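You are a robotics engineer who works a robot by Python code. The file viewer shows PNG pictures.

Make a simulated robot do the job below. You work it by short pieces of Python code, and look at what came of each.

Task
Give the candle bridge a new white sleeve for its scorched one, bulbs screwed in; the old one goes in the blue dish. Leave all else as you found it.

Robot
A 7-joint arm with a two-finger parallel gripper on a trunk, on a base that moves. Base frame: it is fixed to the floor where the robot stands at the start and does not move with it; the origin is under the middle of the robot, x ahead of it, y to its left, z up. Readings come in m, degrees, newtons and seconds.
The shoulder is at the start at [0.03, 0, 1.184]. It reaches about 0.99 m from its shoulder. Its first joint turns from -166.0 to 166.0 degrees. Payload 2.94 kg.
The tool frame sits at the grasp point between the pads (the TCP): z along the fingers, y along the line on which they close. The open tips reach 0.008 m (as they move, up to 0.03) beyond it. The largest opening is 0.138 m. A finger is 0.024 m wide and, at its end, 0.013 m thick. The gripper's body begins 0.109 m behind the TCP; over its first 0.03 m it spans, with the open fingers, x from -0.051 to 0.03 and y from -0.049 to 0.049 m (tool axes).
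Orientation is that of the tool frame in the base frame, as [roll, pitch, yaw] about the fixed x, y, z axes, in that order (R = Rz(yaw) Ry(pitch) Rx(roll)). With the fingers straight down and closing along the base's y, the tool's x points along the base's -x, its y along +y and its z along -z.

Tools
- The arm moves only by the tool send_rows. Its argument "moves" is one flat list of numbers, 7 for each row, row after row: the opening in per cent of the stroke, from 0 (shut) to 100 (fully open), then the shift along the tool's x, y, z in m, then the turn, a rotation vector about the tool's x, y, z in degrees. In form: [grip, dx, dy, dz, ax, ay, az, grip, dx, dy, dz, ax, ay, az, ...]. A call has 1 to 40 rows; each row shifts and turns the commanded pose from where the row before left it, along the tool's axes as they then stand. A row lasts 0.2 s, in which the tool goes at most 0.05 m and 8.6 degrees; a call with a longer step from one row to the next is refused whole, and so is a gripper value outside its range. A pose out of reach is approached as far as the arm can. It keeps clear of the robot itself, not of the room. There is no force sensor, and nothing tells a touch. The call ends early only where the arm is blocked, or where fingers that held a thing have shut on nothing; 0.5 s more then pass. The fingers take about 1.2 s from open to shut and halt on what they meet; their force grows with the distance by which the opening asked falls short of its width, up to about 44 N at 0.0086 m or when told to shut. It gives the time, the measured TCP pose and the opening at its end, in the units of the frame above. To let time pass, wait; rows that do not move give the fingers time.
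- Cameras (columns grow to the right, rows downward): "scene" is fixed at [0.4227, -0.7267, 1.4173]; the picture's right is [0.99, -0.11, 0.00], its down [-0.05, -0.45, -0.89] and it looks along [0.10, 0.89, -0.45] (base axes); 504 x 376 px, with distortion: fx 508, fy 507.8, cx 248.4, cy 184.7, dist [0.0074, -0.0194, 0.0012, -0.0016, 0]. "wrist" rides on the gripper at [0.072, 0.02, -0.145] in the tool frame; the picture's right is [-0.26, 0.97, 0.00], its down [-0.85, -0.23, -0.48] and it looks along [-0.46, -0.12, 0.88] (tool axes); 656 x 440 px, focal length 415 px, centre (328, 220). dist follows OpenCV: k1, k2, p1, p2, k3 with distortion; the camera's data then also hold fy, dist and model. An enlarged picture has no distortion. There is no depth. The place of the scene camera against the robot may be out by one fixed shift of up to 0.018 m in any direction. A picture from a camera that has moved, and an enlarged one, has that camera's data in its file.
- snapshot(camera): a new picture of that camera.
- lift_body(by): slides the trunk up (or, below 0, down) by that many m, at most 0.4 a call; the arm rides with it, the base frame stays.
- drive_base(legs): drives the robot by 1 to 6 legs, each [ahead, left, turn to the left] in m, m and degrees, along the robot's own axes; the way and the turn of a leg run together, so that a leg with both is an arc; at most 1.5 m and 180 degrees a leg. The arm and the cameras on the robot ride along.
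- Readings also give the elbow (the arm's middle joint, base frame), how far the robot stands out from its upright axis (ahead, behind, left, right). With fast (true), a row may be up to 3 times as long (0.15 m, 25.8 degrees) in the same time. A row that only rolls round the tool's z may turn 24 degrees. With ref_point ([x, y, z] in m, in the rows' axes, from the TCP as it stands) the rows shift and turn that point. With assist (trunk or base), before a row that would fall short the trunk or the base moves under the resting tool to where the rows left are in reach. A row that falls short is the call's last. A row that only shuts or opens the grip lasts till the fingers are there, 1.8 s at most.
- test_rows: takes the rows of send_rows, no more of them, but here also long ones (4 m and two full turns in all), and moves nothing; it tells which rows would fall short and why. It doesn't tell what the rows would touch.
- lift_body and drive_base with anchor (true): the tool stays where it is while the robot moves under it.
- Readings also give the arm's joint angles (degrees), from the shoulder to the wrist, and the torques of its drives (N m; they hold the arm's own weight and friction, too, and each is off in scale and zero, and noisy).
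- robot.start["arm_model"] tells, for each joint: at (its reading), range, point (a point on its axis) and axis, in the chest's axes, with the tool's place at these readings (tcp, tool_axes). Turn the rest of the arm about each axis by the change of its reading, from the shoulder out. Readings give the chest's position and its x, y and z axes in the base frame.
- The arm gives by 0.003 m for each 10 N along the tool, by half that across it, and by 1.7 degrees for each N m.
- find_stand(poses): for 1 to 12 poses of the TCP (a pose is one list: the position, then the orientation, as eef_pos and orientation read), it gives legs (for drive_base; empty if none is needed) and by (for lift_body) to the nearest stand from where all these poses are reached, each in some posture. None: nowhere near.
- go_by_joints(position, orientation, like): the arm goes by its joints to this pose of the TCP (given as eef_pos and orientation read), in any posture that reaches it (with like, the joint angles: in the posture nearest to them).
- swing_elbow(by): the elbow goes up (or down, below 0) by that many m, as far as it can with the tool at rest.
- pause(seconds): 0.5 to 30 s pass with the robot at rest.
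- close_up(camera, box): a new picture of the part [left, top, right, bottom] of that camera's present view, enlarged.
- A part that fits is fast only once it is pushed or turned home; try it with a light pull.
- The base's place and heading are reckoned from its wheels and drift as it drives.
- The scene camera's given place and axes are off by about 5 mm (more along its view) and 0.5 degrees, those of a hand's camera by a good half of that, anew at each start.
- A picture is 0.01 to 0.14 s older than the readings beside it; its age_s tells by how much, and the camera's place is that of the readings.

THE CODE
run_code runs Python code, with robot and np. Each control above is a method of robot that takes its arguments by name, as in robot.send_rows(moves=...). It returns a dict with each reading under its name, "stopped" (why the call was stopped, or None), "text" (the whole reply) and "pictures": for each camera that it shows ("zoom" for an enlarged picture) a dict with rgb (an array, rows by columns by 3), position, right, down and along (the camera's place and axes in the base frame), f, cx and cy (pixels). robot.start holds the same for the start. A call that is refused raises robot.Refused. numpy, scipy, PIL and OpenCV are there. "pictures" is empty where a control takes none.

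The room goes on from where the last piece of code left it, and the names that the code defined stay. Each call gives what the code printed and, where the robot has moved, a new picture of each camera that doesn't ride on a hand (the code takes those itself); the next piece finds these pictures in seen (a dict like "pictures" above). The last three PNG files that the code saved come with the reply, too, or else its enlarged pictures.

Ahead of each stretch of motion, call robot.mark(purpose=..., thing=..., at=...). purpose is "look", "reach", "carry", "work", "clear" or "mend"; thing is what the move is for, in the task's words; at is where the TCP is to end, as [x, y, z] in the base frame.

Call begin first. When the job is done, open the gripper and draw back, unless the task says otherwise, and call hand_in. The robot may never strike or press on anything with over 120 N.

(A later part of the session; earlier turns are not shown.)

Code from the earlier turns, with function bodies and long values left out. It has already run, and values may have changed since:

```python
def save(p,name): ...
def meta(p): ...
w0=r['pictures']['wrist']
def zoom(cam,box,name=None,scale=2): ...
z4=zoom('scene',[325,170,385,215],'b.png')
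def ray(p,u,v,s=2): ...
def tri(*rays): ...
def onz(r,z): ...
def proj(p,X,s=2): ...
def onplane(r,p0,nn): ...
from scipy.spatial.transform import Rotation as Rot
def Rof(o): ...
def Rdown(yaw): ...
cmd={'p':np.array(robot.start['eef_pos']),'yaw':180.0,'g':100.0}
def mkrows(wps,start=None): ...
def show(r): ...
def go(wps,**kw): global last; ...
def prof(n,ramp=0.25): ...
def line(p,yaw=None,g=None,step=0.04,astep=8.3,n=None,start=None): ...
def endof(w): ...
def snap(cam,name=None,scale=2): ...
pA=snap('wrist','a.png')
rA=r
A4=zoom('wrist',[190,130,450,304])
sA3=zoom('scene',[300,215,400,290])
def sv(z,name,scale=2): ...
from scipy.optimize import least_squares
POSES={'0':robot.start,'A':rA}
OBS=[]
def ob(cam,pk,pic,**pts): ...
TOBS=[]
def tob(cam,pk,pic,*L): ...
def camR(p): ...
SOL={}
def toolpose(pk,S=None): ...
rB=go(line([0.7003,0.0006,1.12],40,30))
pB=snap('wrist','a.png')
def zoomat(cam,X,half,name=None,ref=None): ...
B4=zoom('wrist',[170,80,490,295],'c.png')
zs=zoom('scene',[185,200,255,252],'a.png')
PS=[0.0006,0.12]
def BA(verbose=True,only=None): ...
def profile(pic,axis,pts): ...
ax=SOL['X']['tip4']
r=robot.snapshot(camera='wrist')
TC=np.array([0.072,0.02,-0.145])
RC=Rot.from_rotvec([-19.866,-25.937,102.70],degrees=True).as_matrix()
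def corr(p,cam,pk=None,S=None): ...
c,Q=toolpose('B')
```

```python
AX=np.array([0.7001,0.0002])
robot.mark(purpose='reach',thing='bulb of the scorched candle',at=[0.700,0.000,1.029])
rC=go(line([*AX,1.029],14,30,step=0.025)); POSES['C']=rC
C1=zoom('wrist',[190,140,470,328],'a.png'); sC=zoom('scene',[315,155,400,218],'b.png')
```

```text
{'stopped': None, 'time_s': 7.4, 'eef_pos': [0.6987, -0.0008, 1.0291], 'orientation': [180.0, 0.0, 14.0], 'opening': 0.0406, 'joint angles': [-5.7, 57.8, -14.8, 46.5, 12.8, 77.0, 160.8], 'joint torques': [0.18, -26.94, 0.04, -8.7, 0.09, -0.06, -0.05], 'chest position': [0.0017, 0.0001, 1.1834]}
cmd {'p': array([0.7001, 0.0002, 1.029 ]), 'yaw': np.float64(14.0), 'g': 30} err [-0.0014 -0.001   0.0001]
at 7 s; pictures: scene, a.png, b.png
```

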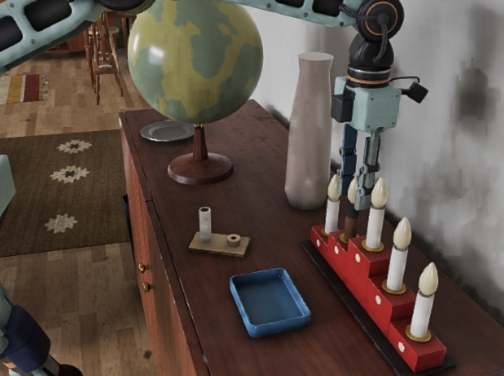

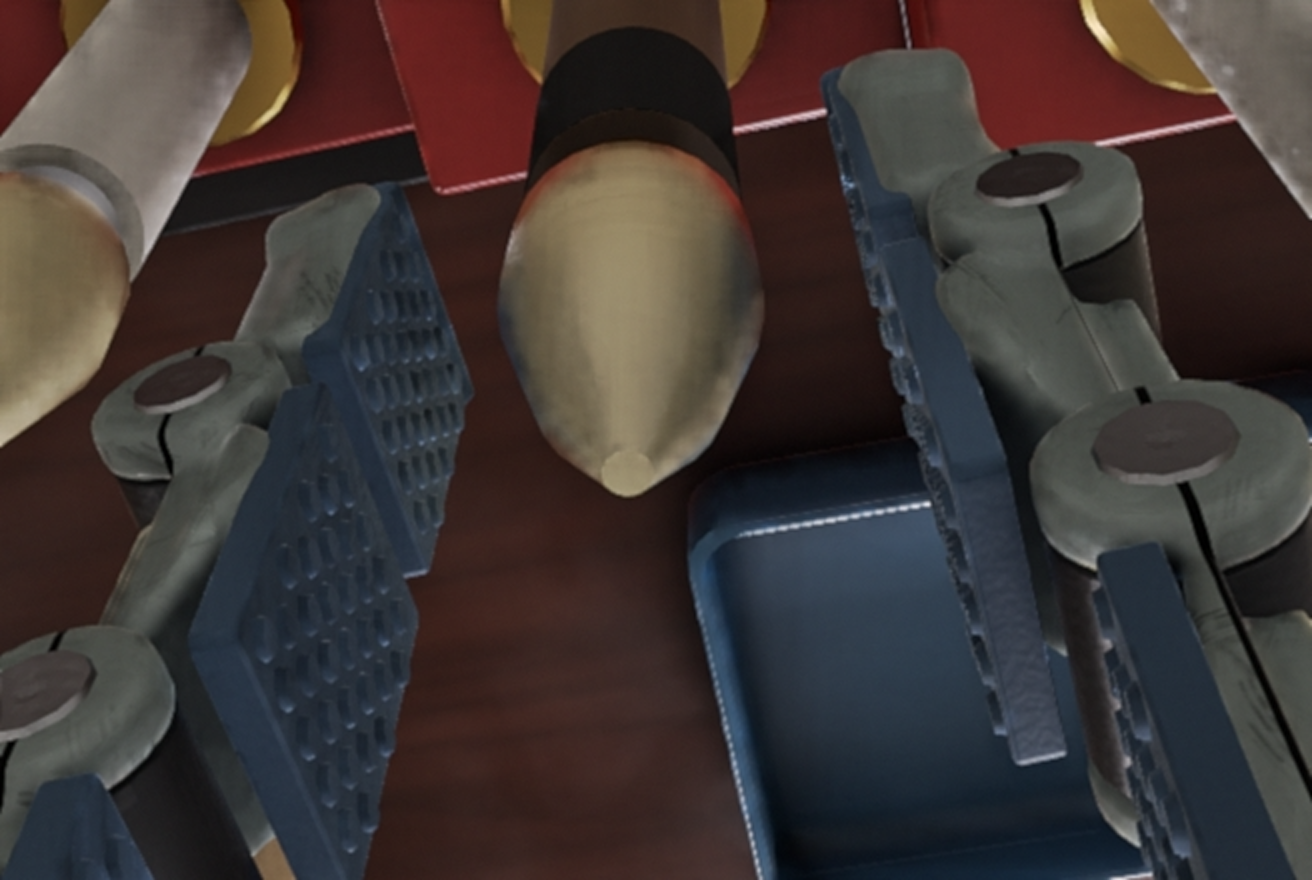

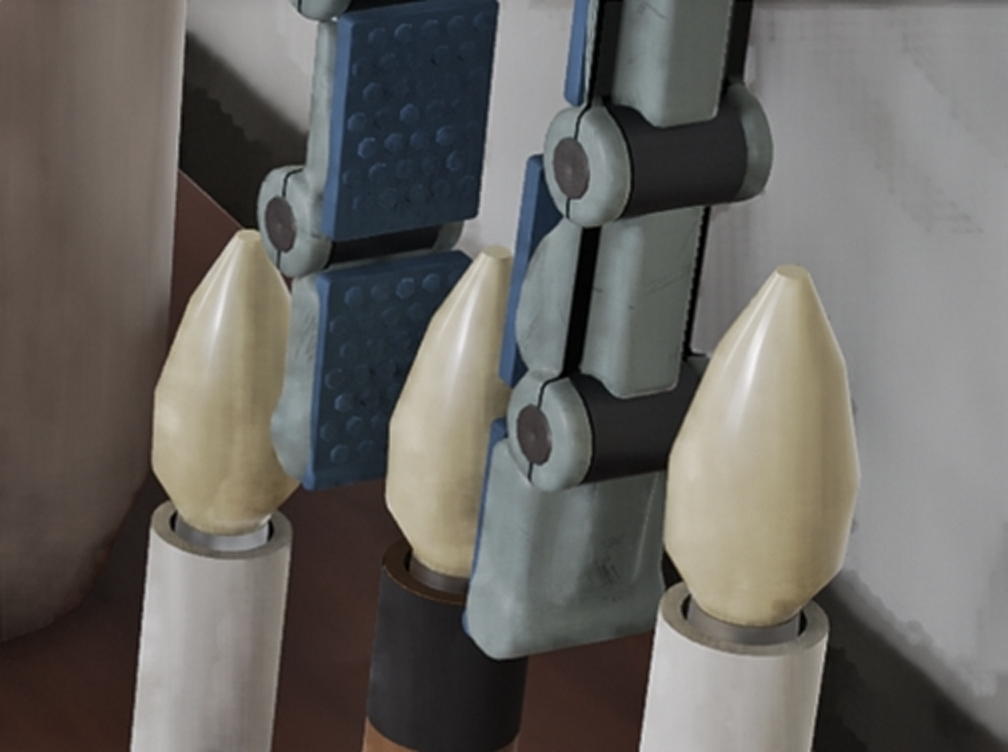

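```python
ob('w','C',C1,tip4=(627,474),b4tff=(440,191))
tob('w','C',C1,('capB',1,-1,(182,382)),('capB',1,1,(1027,177)),('midB',1,1,(1166,438)))
tob('s','C',sC,('capB',-1,-1,(278,224)),('capB',-1,1,(533,434)),('midB',-1,1,(569,168)))
BA()
c,Q=toolpose('C'); print(c,'tip4 - tcp',SOL['X']['tip4']-c, Rot.from_matrix(Q).as_euler('xyz',degrees=True))
print('tcp from cam data',C1['position']-Rof(rC['orientation'])@TC)
```

```text
res ('w', 'A', 'rootA', 1, 1) [0.0216 0.7531]
res ('s', 'A', 'tipA', -1, 1) [-0.5534 -0.0508]
cost 12.742033339979697 95
s [ 0.0133  0.0057  0.0046  0.0001  0.0046 -0.0067  0.0032] 
w [ 0.0002 -0.0035 -0.0011  0.0007 -0.0002 -0.0019 -0.0006] [0.0003 0.0006 0.0013 0.0018 0.0016 0.0016 0.0026]
pose 0 [ 0.0001  0.0003  0.      0.0002 -0.0005  0.0018]
pose A [-0.     -0.0005  0.0006  0.0007 -0.0001 -0.0009]
pose B [-0.0003  0.0003 -0.      0.0005  0.0004 -0.0008]
pose C [ 0.0002 -0.0001 -0.0006  0.0004  0.0002  0.    ]
hole [0.5044 0.1004 0.8726] [0.0008 0.001  0.0014]
nsl [0.4512 0.1176 0.9284] [0.0009 0.001  0.0013]
tip1 [ 0.7417 -0.2052  1.0154] [0.0005 0.0006 0.0012]
tip2 [ 0.7278 -0.137   1.0451] [0.0005 0.0005 0.0012]
tip3 [ 0.7139 -0.0686  1.075 ] [0.0004 0.0004 0.0011]
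tip4 [ 0.6999 -0.0001  1.0451] [0.0004 0.0004 0.0012]
tip5 [0.6857 0.0685 1.0153] [0.0005 0.0006 0.0012]
capA [ 0.0135  0.0367 -0.008 ] [0.0002 0.0002 0.0011]
capB [ 0.0135  0.0342 -0.0079] [0.0002 0.0002 0.0011]
midA [ 0.0135  0.0377 -0.0476] [0.0002 0.0003 0.0011]
midB [ 0.0135  0.0353 -0.0477] [0.0002 0.0002 0.0011]
rootA [ 0.0117  0.0249 -0.0036] [0.0004 0.0005 0.0012]
tipA [0.012  0.0235 0.0289] [0.0004 0.0005 0.001 ]
[ 0.6989 -0.0009  1.0285] tip4 - tcp [0.0009 0.0008 0.0166] [-179.9772    0.0047   14.0023]
tcp from cam data [ 0.6983 -0.0003  1.0283]
at 7 s; pictures: none, as the robot has not moved
```

```python
AX=np.array([0.7010,0.0009])
robot.mark(purpose='reach',thing='bulb of the scorched candle',at=[0.700,0.000,1.029])
p=np.r_[AX,1.0293]
rD=go([(p,14,22),(p,14,14.5),(p,14,14.5)]); POSES['D']=rD
D1=zoom('wrist',[190,140,470,328],'a.png'); sD=zoom('scene',[315,155,400,218],'b.png')
```

```text
{'stopped': None, 'time_s': 8.2, 'eef_pos': [0.7008, 0.0001, 1.0299], 'orientation': [180.0, 0.0, 14.0], 'opening': 0.0232, 'joint angles': [-5.7, 58.1, -14.8, 45.8, 12.8, 77.3, 160.9], 'joint torques': [-0.23, -26.84, 0.6, -8.61, 0.2, 0.14, 0.0], 'chest position': [0.0019, -0.0, 1.1834]}
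cmd {'p': array([0.701 , 0.0009, 1.0293]), 'yaw': 14, 'g': 14.5} err [-0.0002 -0.0008  0.0006]
at 8 s; pictures: scene, a.png, b.png
```

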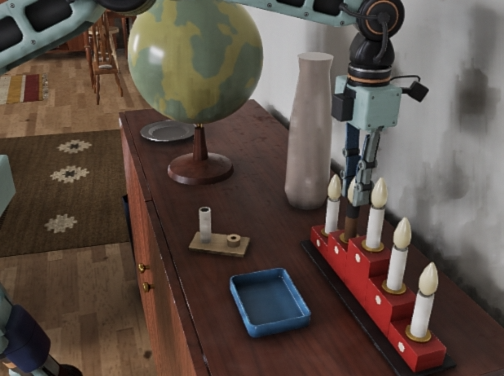

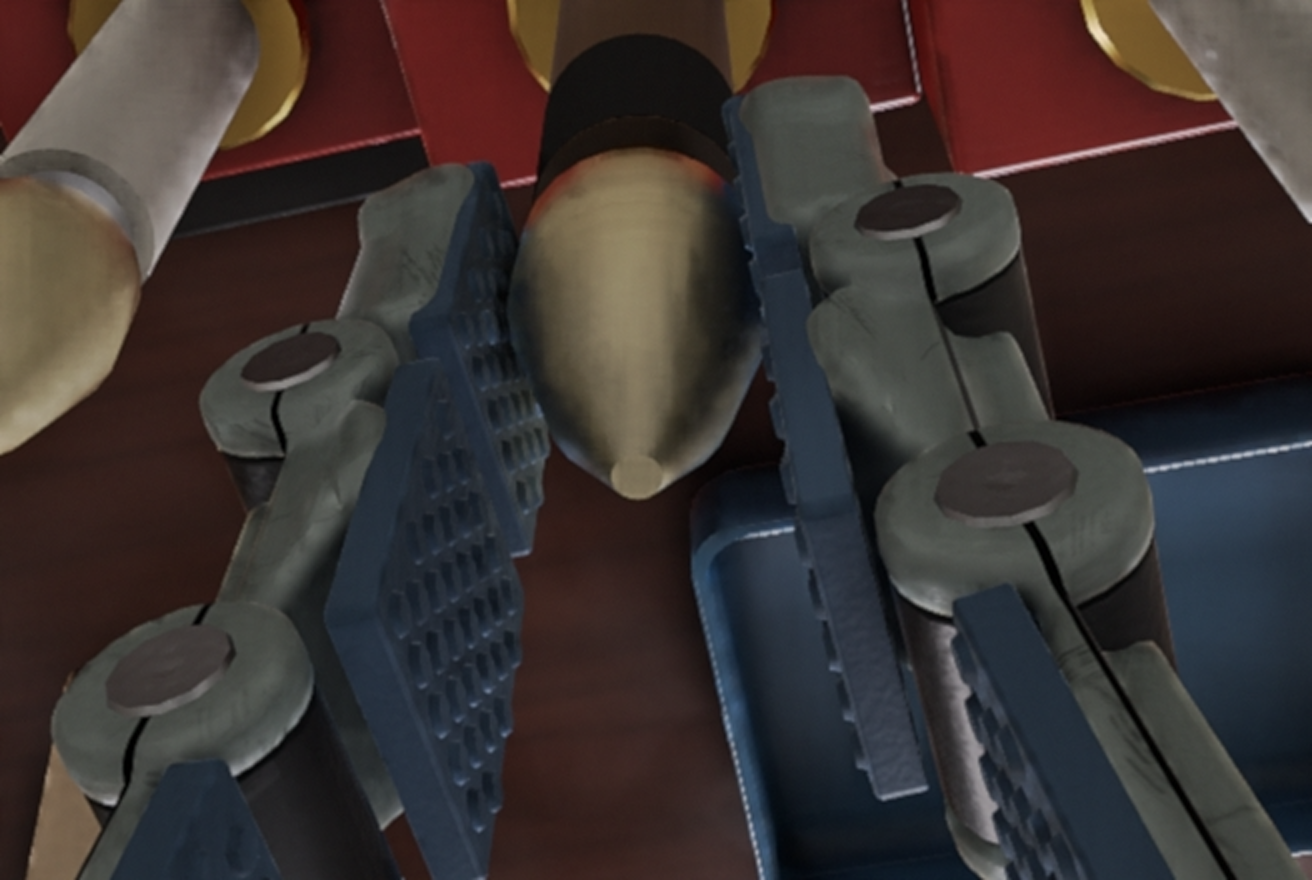

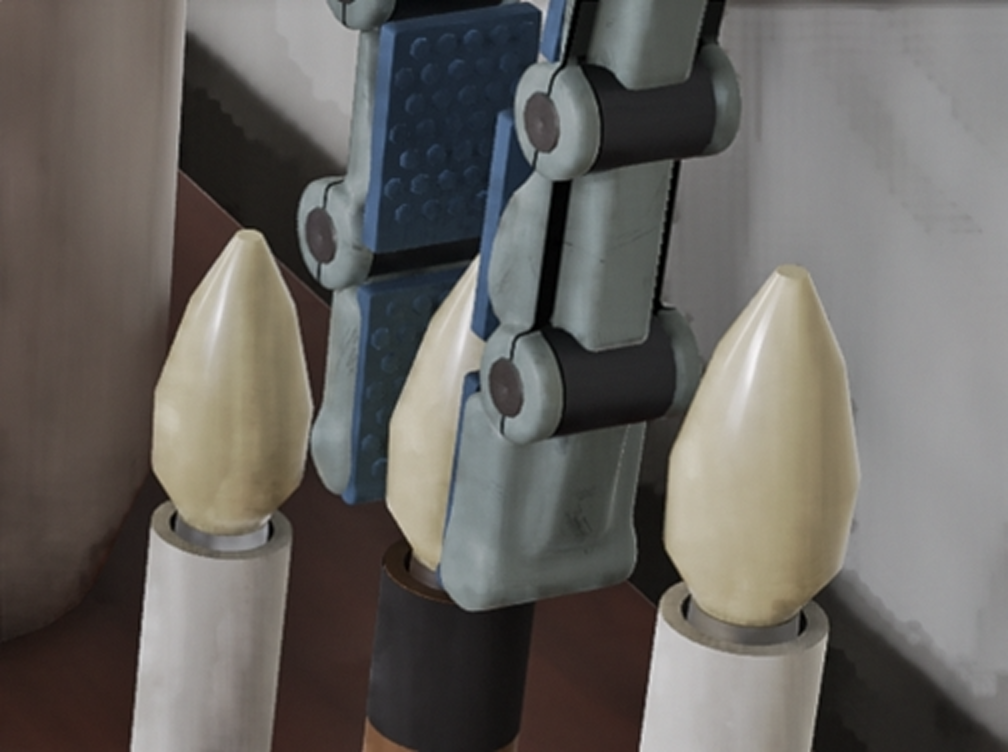

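```python
def toolcam(p):
    d=SOL['w']; q=dict(p); R=RC@Rot.from_rotvec(d[3:6]).as_matrix()
    q.update(position=TC+RC@d[:3],right=R[:,0],down=R[:,1],along=R[:,2],f=p['f']*(1+d[6])); return q
print('tip in tool',onz(ray(toolcam(D1),636,477),-0.0158))
robot.mark(purpose='work',thing='unscrew the bulb',at=[0.700,0.000,1.030])
rE=go(line([*AX,1.0297],72,14.5,astep=8.5)); POSES['E']=rE
E1=zoom('wrist',[190,140,470,328],'a.png'); sE=zoom('scene',[325,170,385,215],'b.png')
```

```text
tip in tool [ 0.0001 -0.0001 -0.0158]
{'stopped': None, 'time_s': 10.8, 'eef_pos': [0.7007, 0.0003, 1.0302], 'orientation': [-179.8, 0.2, 72.1], 'opening': 0.0232, 'joint angles': [-1.3, 57.6, -3.2, 45.4, 2.7, 77.2, 106.8], 'joint torques': [0.38, -28.87, 1.59, -10.76, 0.09, -0.18, 0.07], 'chest position': [0.0021, 0.0001, 1.1833]}
cmd {'p': array([0.701 , 0.0009, 1.0297]), 'yaw': np.float64(72.0), 'g': 14.5} err [-0.0003 -0.0006  0.0005]
at 11 s; pictures: scene, a.png, b.png
```

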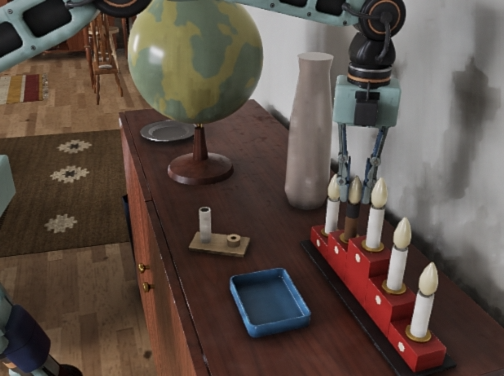

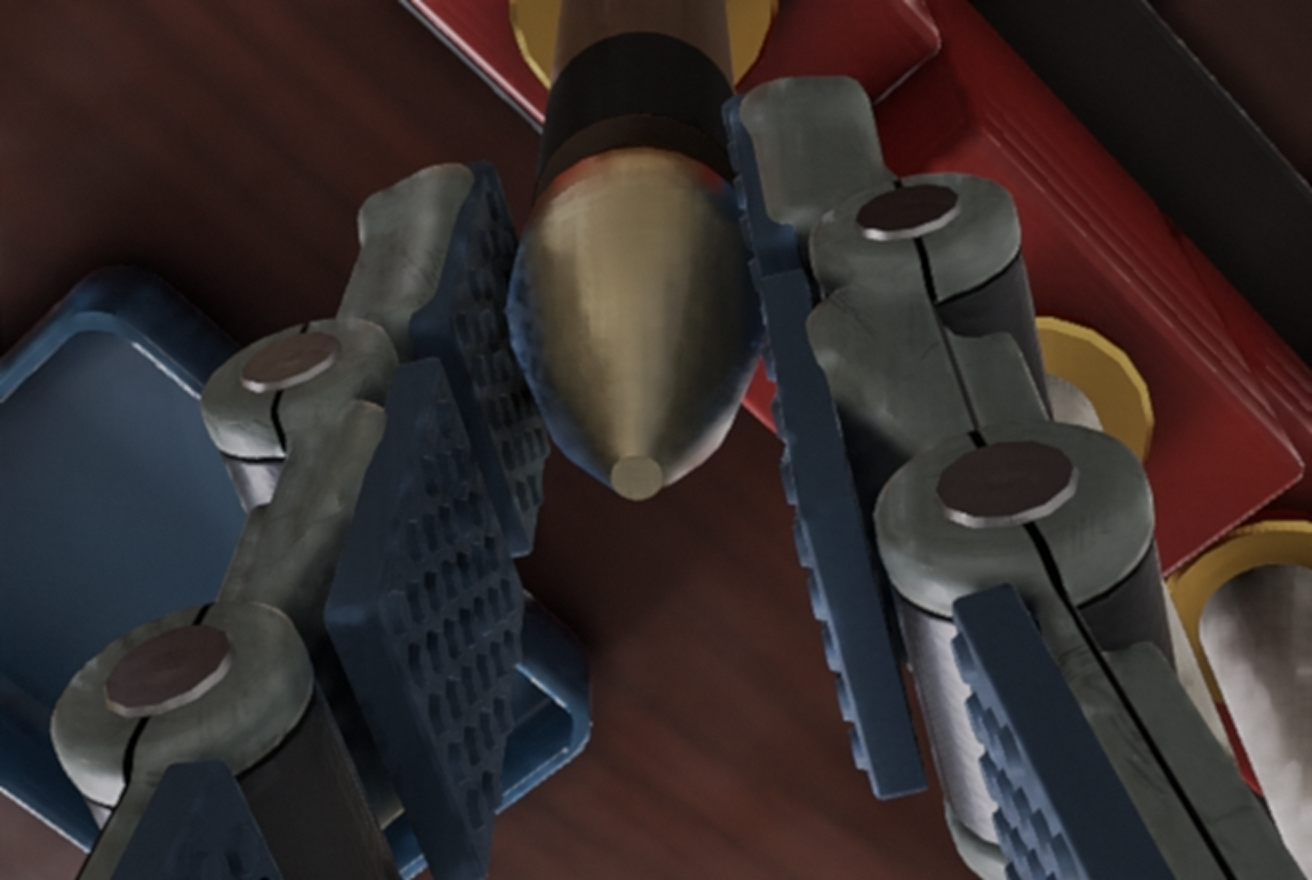

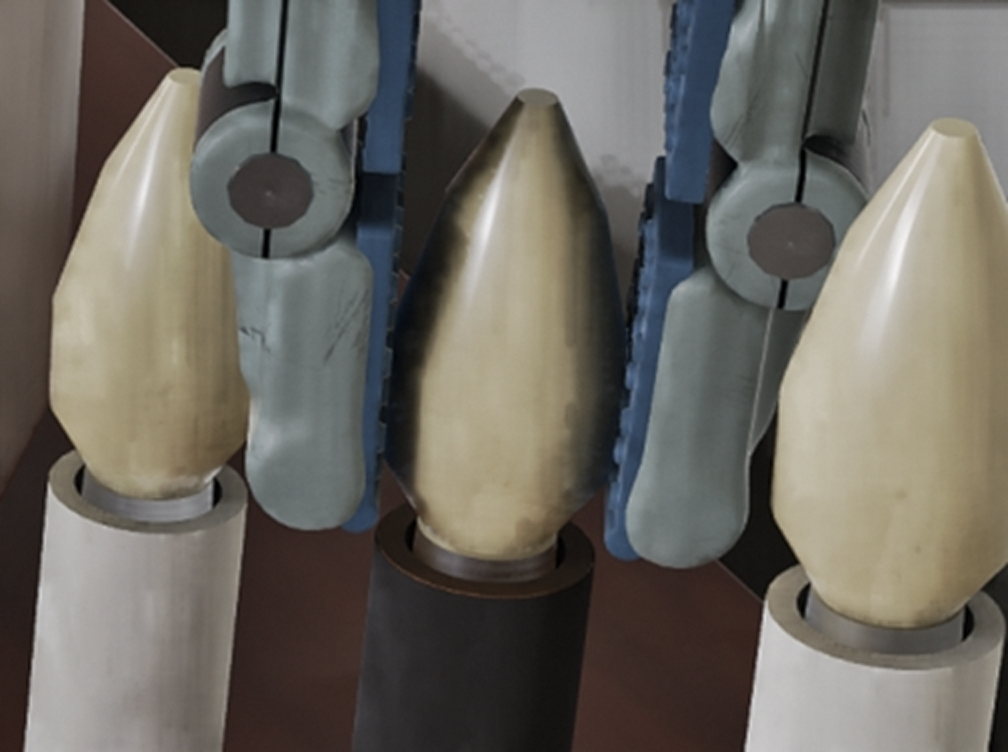

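```python
def screw(yaw,z,g=None,astep=8.5):
    n=int(np.ceil(abs(yaw-cmd['yaw'])/astep)); g=cmd['g'] if g is None else g
    return [(np.r_[cmd['p'][:2],cmd['p'][2]+(z-cmd['p'][2])*(i+1)/n],cmd['yaw']+(yaw-cmd['yaw'])*(i+1)/n,g) for i in range(n)]
robot.mark(purpose='work',thing='unscrew the bulb',at=[0.700,0.000,1.031])
rF=go(screw(250,1.0308)); POSES['F']=rF
F1=zoom('wrist',[190,140,470,328],'a.png'); sF=zoom('scene',[325,170,385,215],'b.png')
```

```text
{'stopped': None, 'time_s': 15.4, 'eef_pos': [0.7002, -0.0003, 1.0308], 'orientation': [180.0, -0.2, -110.0], 'opening': 0.0232, 'joint angles': [9.8, 59.5, 26.2, 45.5, -23.0, 79.0, -61.1], 'joint torques': [-0.35, -30.84, 7.39, -11.82, 0.02, -0.76, -0.01], 'chest position': [0.0004, -0.0001, 1.1841]}
cmd {'p': array([0.701 , 0.0009, 1.0308]), 'yaw': np.float64(250.0), 'g': 14.5} err [-0.0008 -0.0012  0.    ]
at 15 s; pictures: scene, a.png, b.png
```

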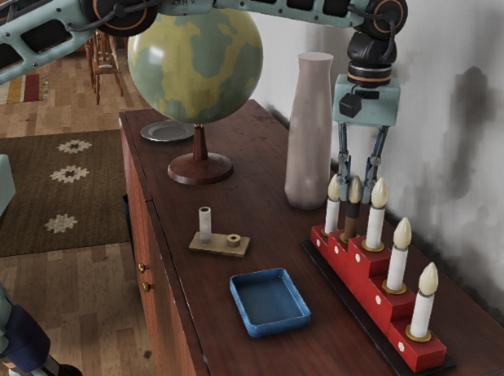

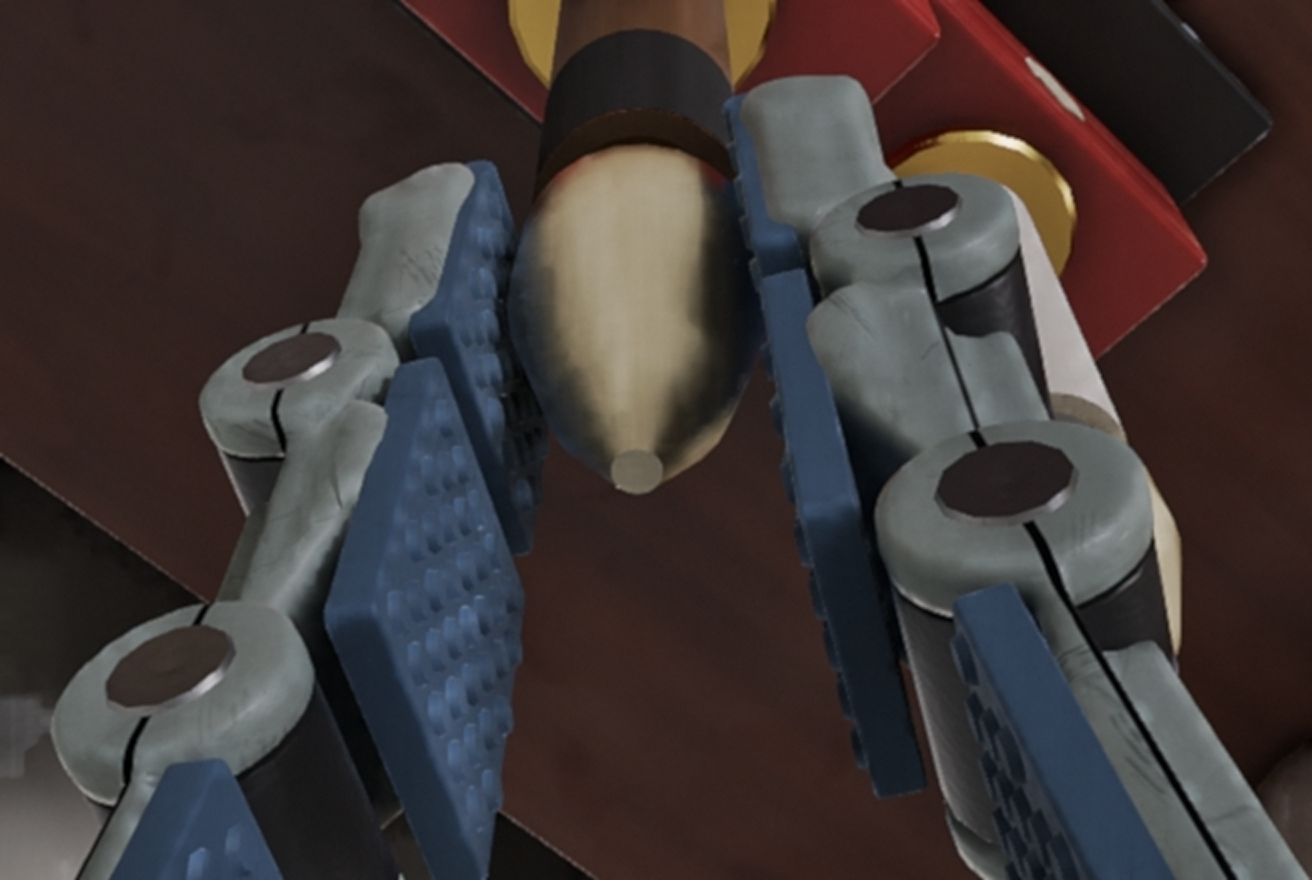

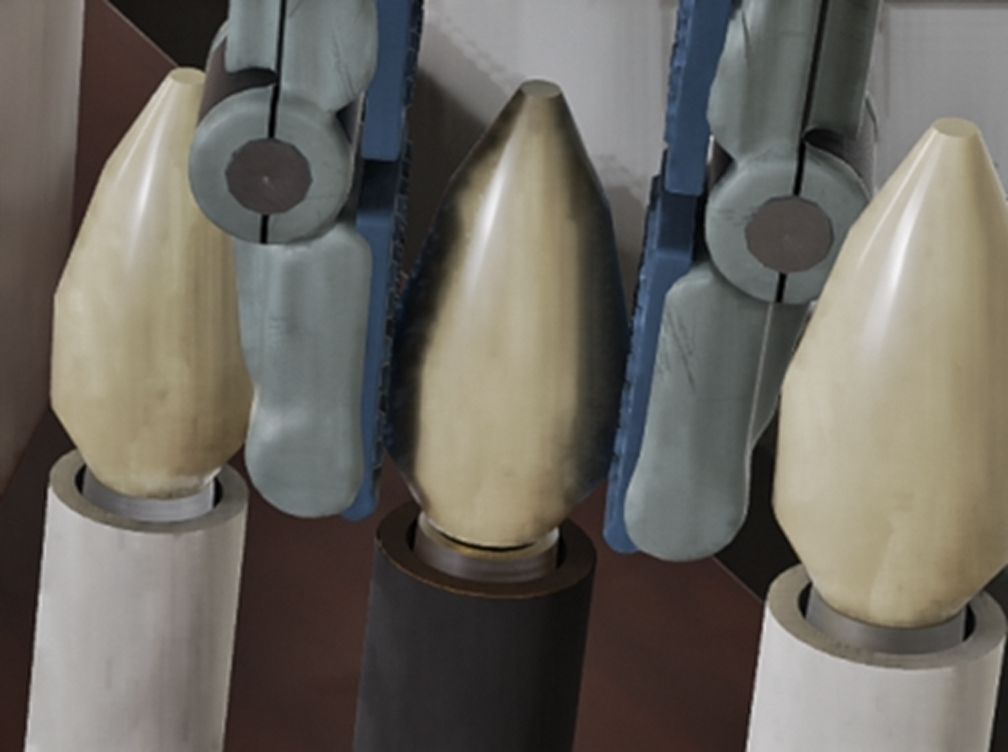

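```python
w=screw(354,1.0313); print(robot.test_rows(moves=mkrows(w))['text'])
robot.mark(purpose='work',thing='unscrew the bulb',at=[0.700,0.000,1.031])
rG=go(w); POSES['G']=rG
G1=zoom('wrist',[190,140,470,328],'a.png'); sG=zoom('scene',[325,170,385,215],'b.png')
```

```text
every row is in reach
{'stopped': None, 'time_s': 18.3, 'eef_pos': [0.6995, -0.0005, 1.0306], 'orientation': [179.7, 0.2, -5.8], 'opening': 0.0232, 'joint angles': [15.0, 62.8, 42.8, 45.1, -37.8, 82.3, -160.2], 'joint torques': [-0.83, -30.37, 10.13, -10.05, 0.15, -0.69, 0.0], 'chest position': [0.0002, -0.0003, 1.1837]}
cmd {'p': array([0.701 , 0.0009, 1.0313]), 'yaw': np.float64(354.0), 'g': 14.5} err [-0.0015 -0.0014 -0.0007]
at 18 s; pictures: scene, a.png, b.png
```

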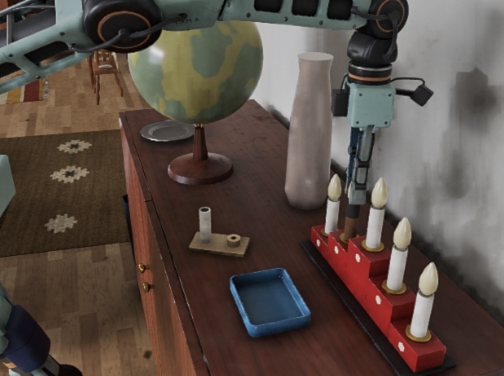

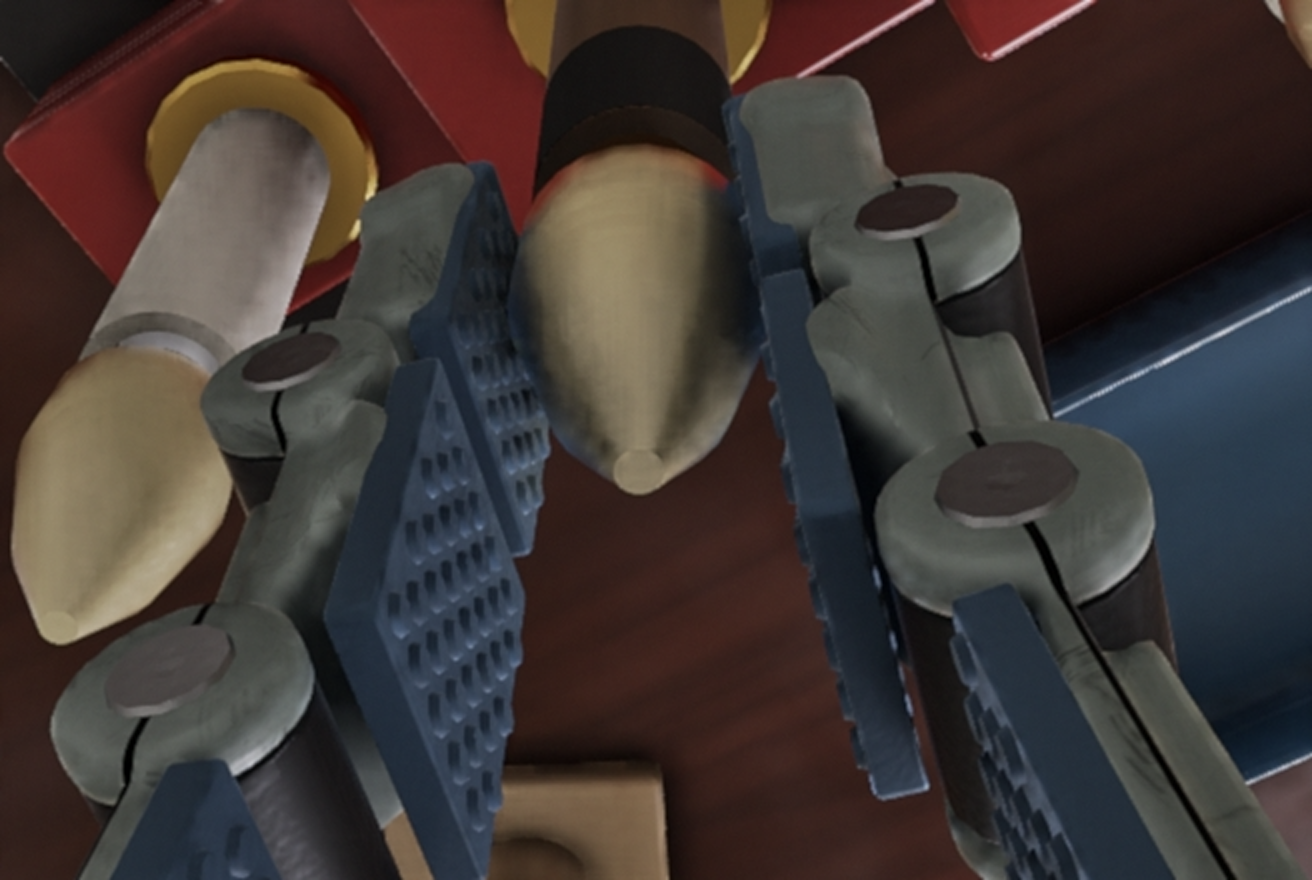

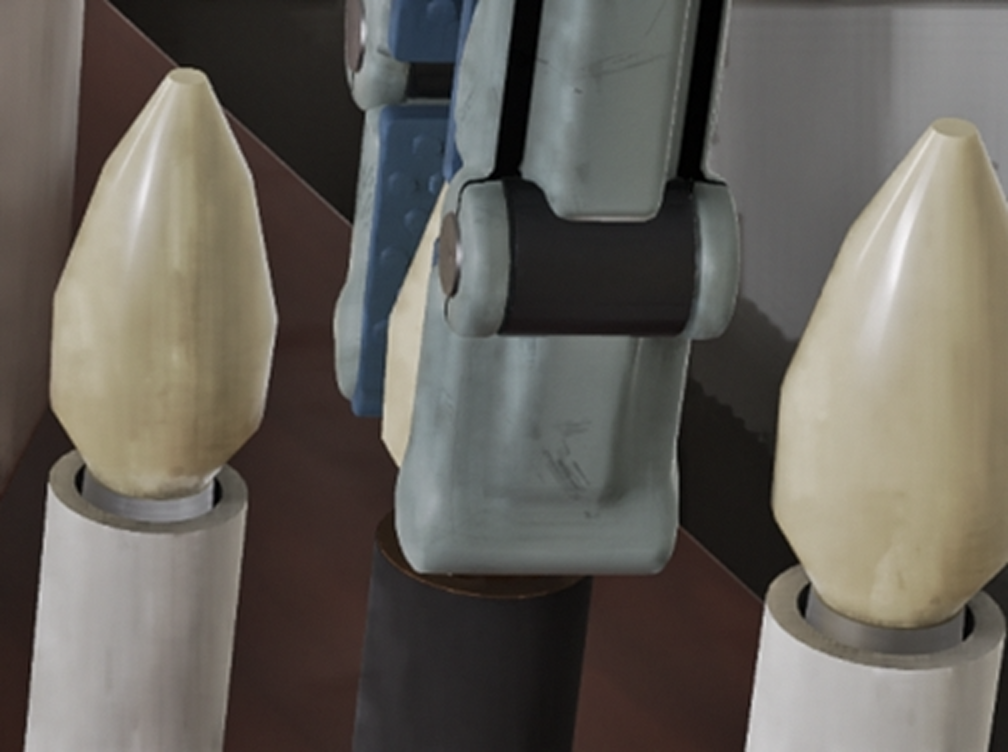

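```python
robot.mark(purpose='work',thing='light pull on the bulb',at=[0.700,0.000,1.033])
rH=go(line([*AX,1.0333],n=2)); POSES['H']=rH
H1=zoom('wrist',[190,140,470,328],'a.png'); sH=zoom('scene',[325,170,385,215],'b.png')
```

```text
{'stopped': None, 'time_s': 18.7, 'eef_pos': [0.6995, -0.0005, 1.0306], 'orientation': [179.8, 0.3, -5.8], 'opening': 0.0232, 'joint angles': [15.0, 62.8, 42.8, 45.1, -37.7, 82.3, -160.3], 'joint torques': [0.01, -31.93, 9.62, -10.76, 0.02, -0.71, -0.01], 'chest position': [0.0005, -0.0001, 1.1836]}
cmd {'p': array([0.701 , 0.0009, 1.0333]), 'yaw': np.float64(354.0), 'g': 14.5} err [-0.0015 -0.0014 -0.0027]
at 19 s; pictures: scene, a.png, b.png
```

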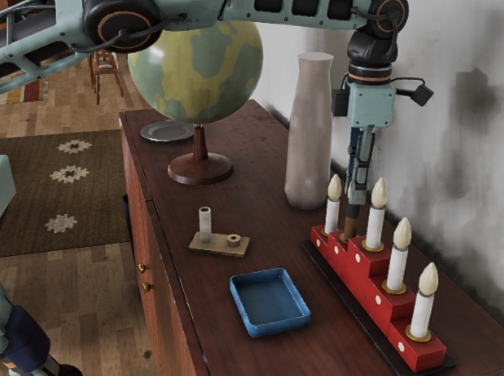

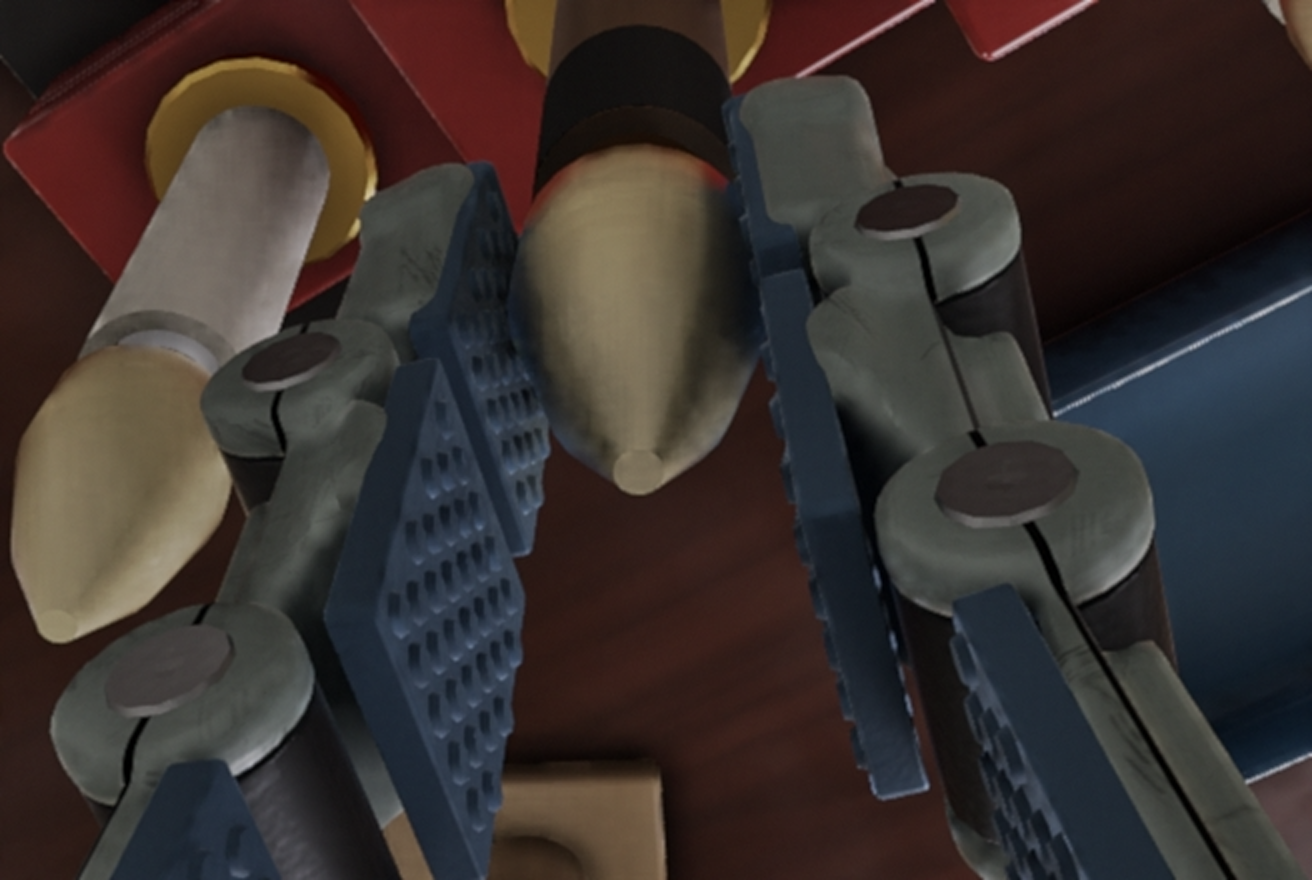

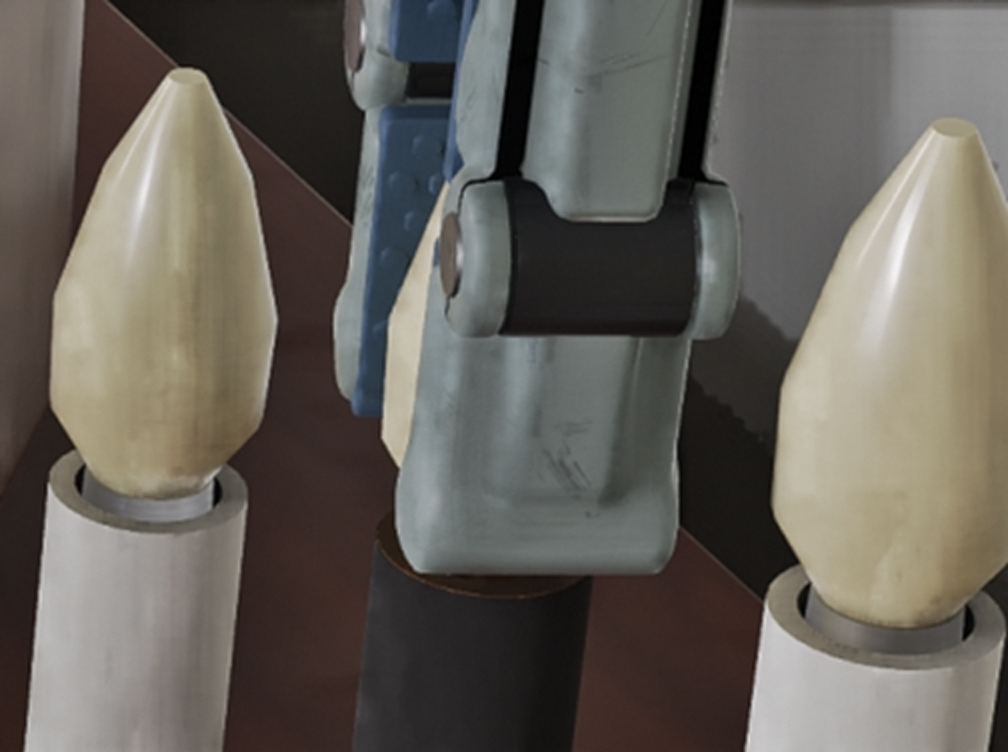

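```python
def roll(yaw,g=None,start=None,astep=23.5):
    s=start or cmd; g=s['g'] if g is None else g
    A=yaw-s['yaw']; n=int(np.ceil(abs(A)/astep))+1
    v=np.ones(n); v[0]=v[-1]=0.5; f=np.cumsum(v)/v.sum()
    return [(s['p'].copy(),s['yaw']+A*x,g) for x in f]
robot.mark(purpose='work',thing='grip the bulb anew to unscrew it further',at=[0.700,0.000,1.031])
p=np.r_[0.7007,0.0008,1.0310]
w=[(p,354,14.5),(p,354,28)]; w+=roll(14,start=endof(w))
rI=go(w); POSES['I']=rI
I1=zoom('wrist',[190,140,470,328],'a.png'); sI=zoom('scene',[325,170,385,215],'b.png')
```

```text
{'stopped': None, 'time_s': 23.7, 'eef_pos': [0.6993, -0.001, 1.0304], 'orientation': [-179.8, -0.3, 14.1], 'opening': 0.0387, 'joint angles': [-5.6, 57.7, -14.6, 46.0, 12.9, 77.4, 160.6], 'joint torques': [0.05, -26.2, 0.3, -9.8, 0.15, 0.09, 0.04], 'chest position': [-0.0004, -0.0001, 1.1827]}
cmd {'p': array([0.7007, 0.0008, 1.031 ]), 'yaw': np.float64(14.0), 'g': 28} err [-0.0014 -0.0018 -0.0006]
at 24 s; pictures: scene, a.png, b.png
```

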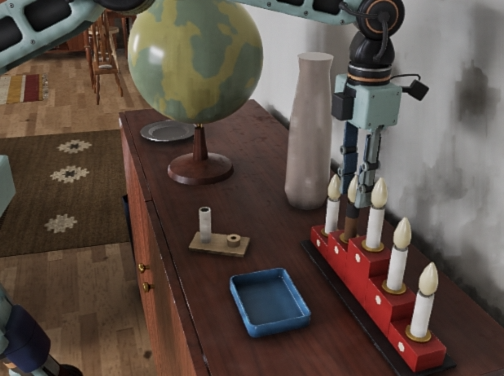

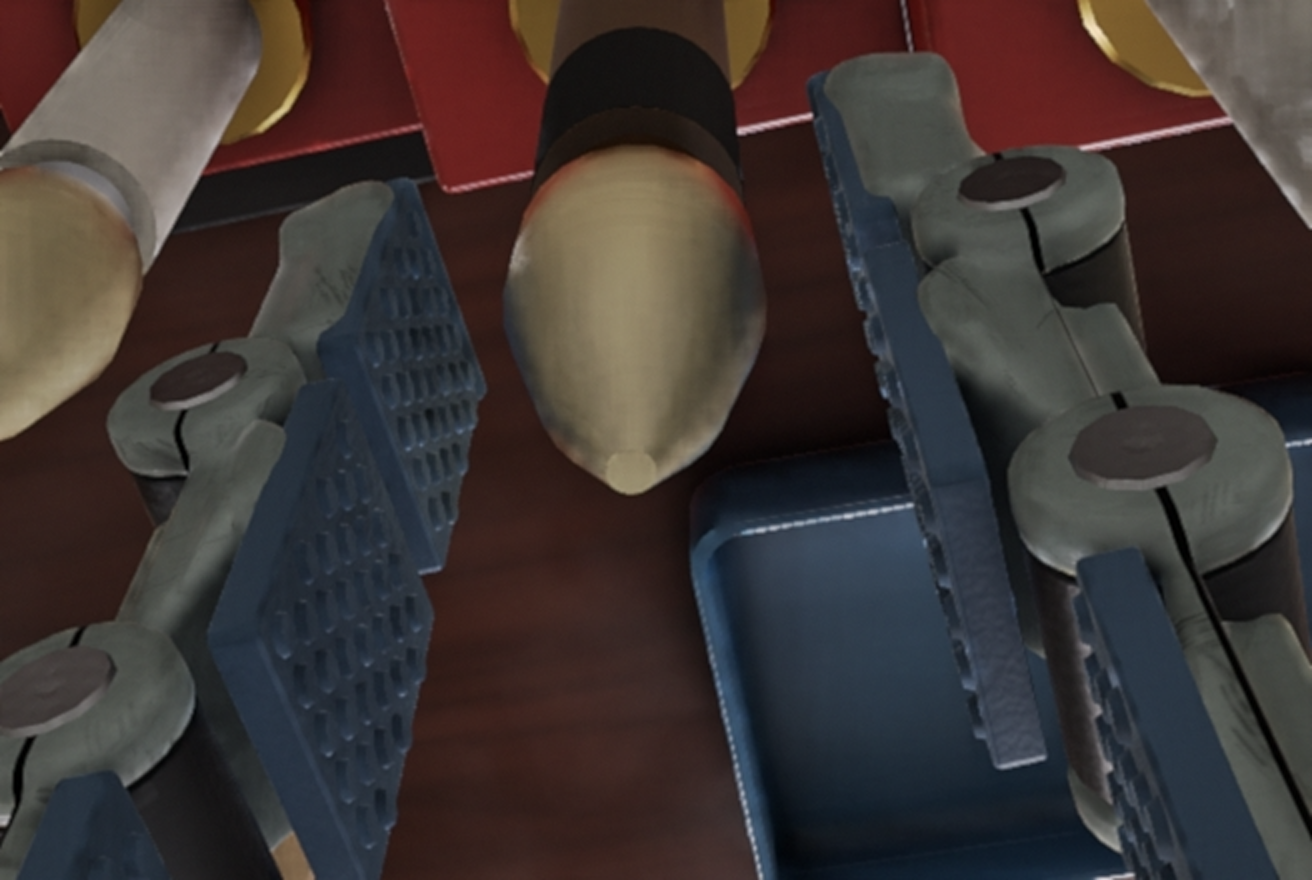

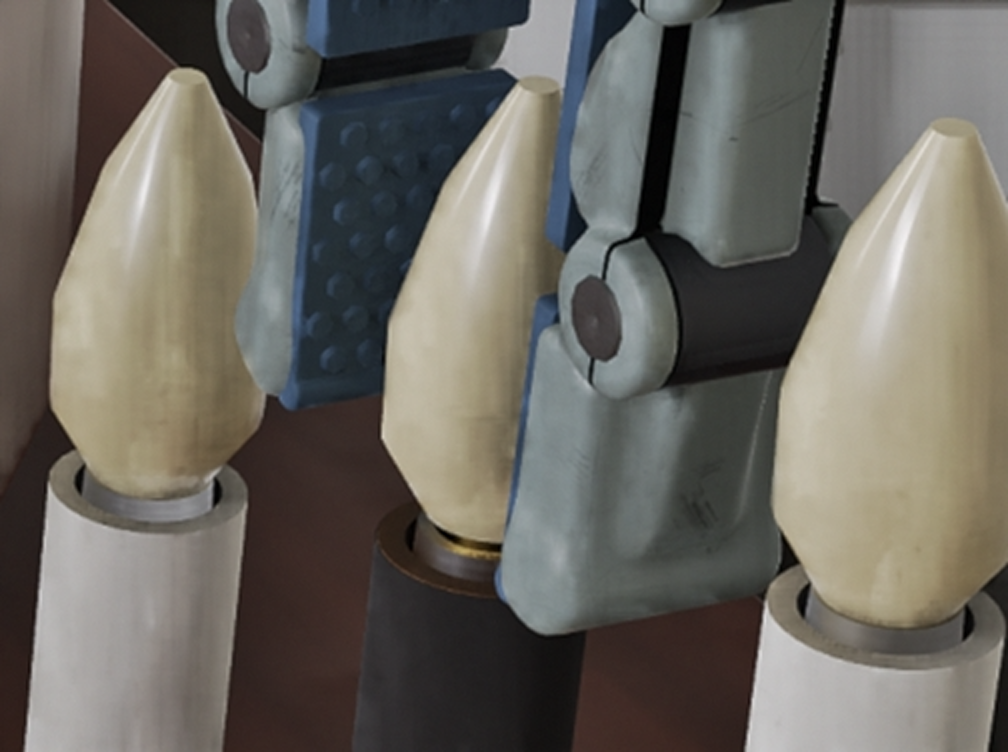

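```python
robot.mark(purpose='work',thing='unscrew the bulb',at=[0.700,0.000,1.033])
p=np.r_[0.7011,0.0012,1.0312]
w=[(p,14,20),(p,14,14.5)]
n=15
w+=[(np.r_[p[:2],1.0312+0.0013*min(1,(i+1)/3)+0.0018*(i+1)*8.4/360],14+8.4*(i+1),14.5) for i in range(n)]
rJ=go(w); POSES['J']=rJ
J1=zoom('wrist',[190,140,470,328],'a.png'); sJ=zoom('scene',[325,170,385,215],'b.png')
```

```text
{'stopped': None, 'time_s': 28.2, 'eef_pos': [0.7003, -0.0007, 1.0318], 'orientation': [-180.0, 0.0, 140.3], 'opening': 0.0233, 'joint angles': [2.8, 57.4, 7.4, 45.7, -6.3, 77.3, 42.2], 'joint torques': [1.4, -29.53, 2.86, -12.84, -0.31, -0.99, -0.06], 'chest position': [-0.0007, 0.0002, 1.1832]}
cmd {'p': array([0.7011, 0.0012, 1.0331]), 'yaw': 140.0, 'g': 14.5} err [-0.0008 -0.0019 -0.0013]
at 28 s; pictures: scene, a.png, b.png
```

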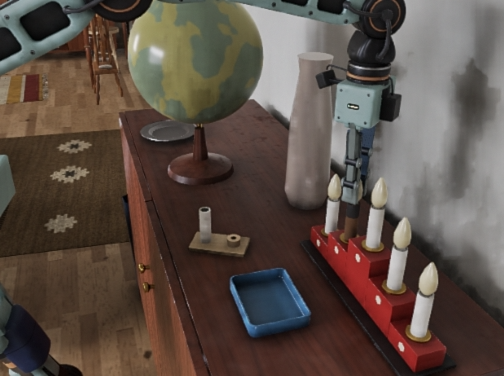

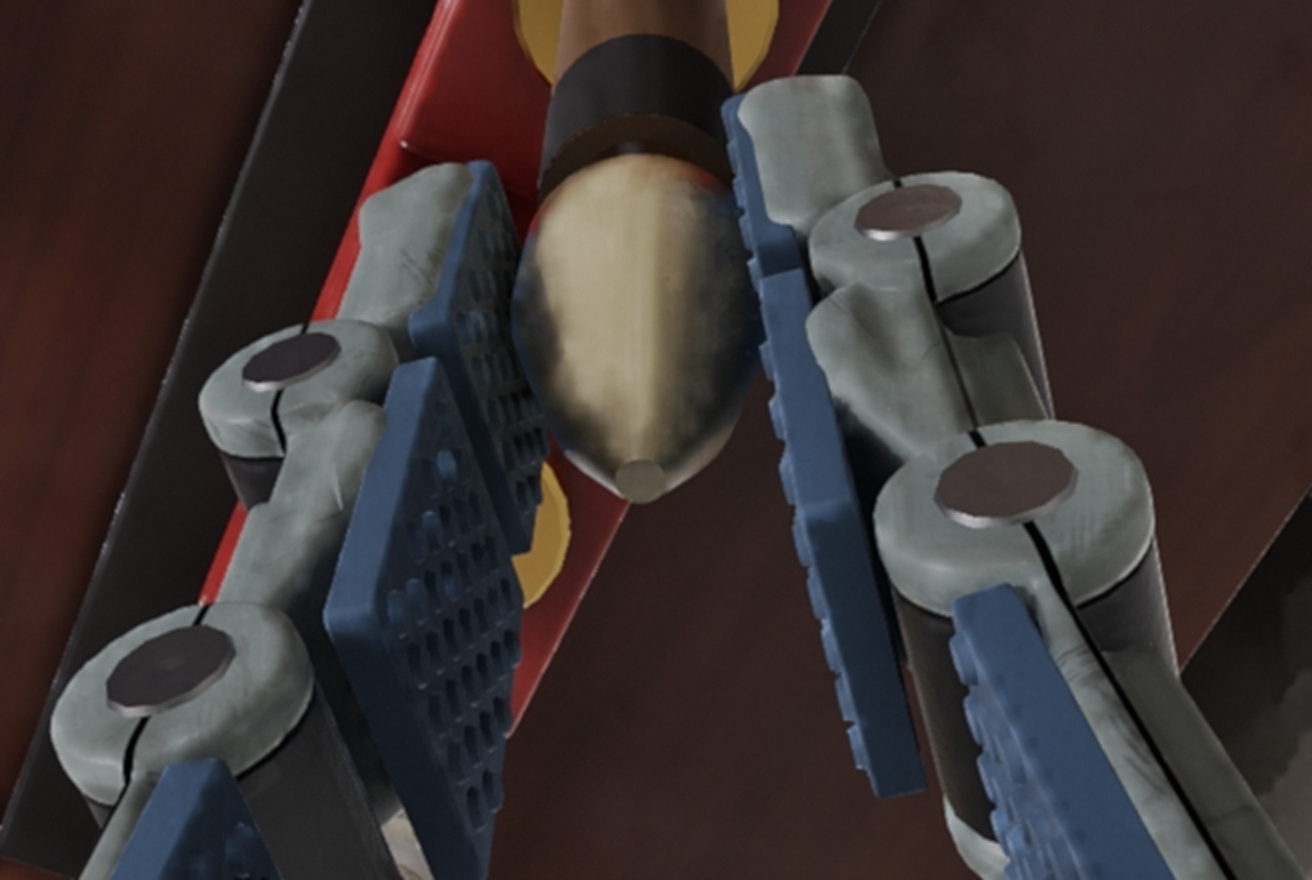

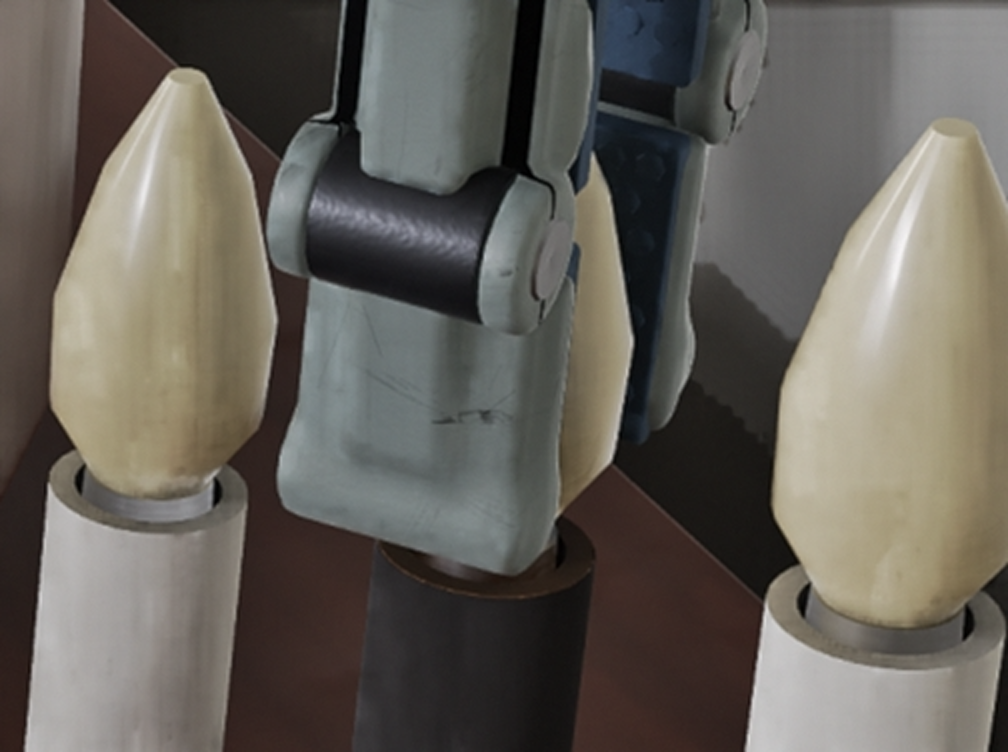

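```python
def screw(yaw,z,g=None,astep=8.5,xy=None,start=None):
    s=start or cmd
    n=int(np.ceil(abs(yaw-s['yaw'])/astep)); g=s['g'] if g is None else g
    tgt=np.r_[s['p'][:2] if xy is None else xy,z]
    return [(s['p']+(tgt-s['p'])*(i+1)/n,s['yaw']+(yaw-s['yaw'])*(i+1)/n,g) for i in range(n)]
robot.mark(purpose='work',thing='unscrew the bulb',at=[0.700,0.000,1.034])
rK=go(screw(250,1.0338,xy=[0.7006,0.0005])); POSES['K']=rK
K1=zoom('wrist',[190,140,470,328],'a.png'); sK=zoom('scene',[325,170,385,215],'b.png')
```

```text
{'stopped': None, 'time_s': 31.2, 'eef_pos': [0.699, -0.0013, 1.0353], 'orientation': [-180.0, 0.1, -109.7], 'opening': 0.0233, 'joint angles': [10.4, 59.3, 27.1, 45.8, -23.5, 78.9, -61.3], 'joint torques': [0.1, -29.77, 6.39, -10.83, -0.09, -0.8, 0.03], 'chest position': [-0.0008, 0.0, 1.1845]}
cmd {'p': array([0.7006, 0.0005, 1.0338]), 'yaw': 250.0, 'g': 14.5} err [-0.0016 -0.0018  0.0015]
at 31 s; pictures: scene, a.png, b.png
```

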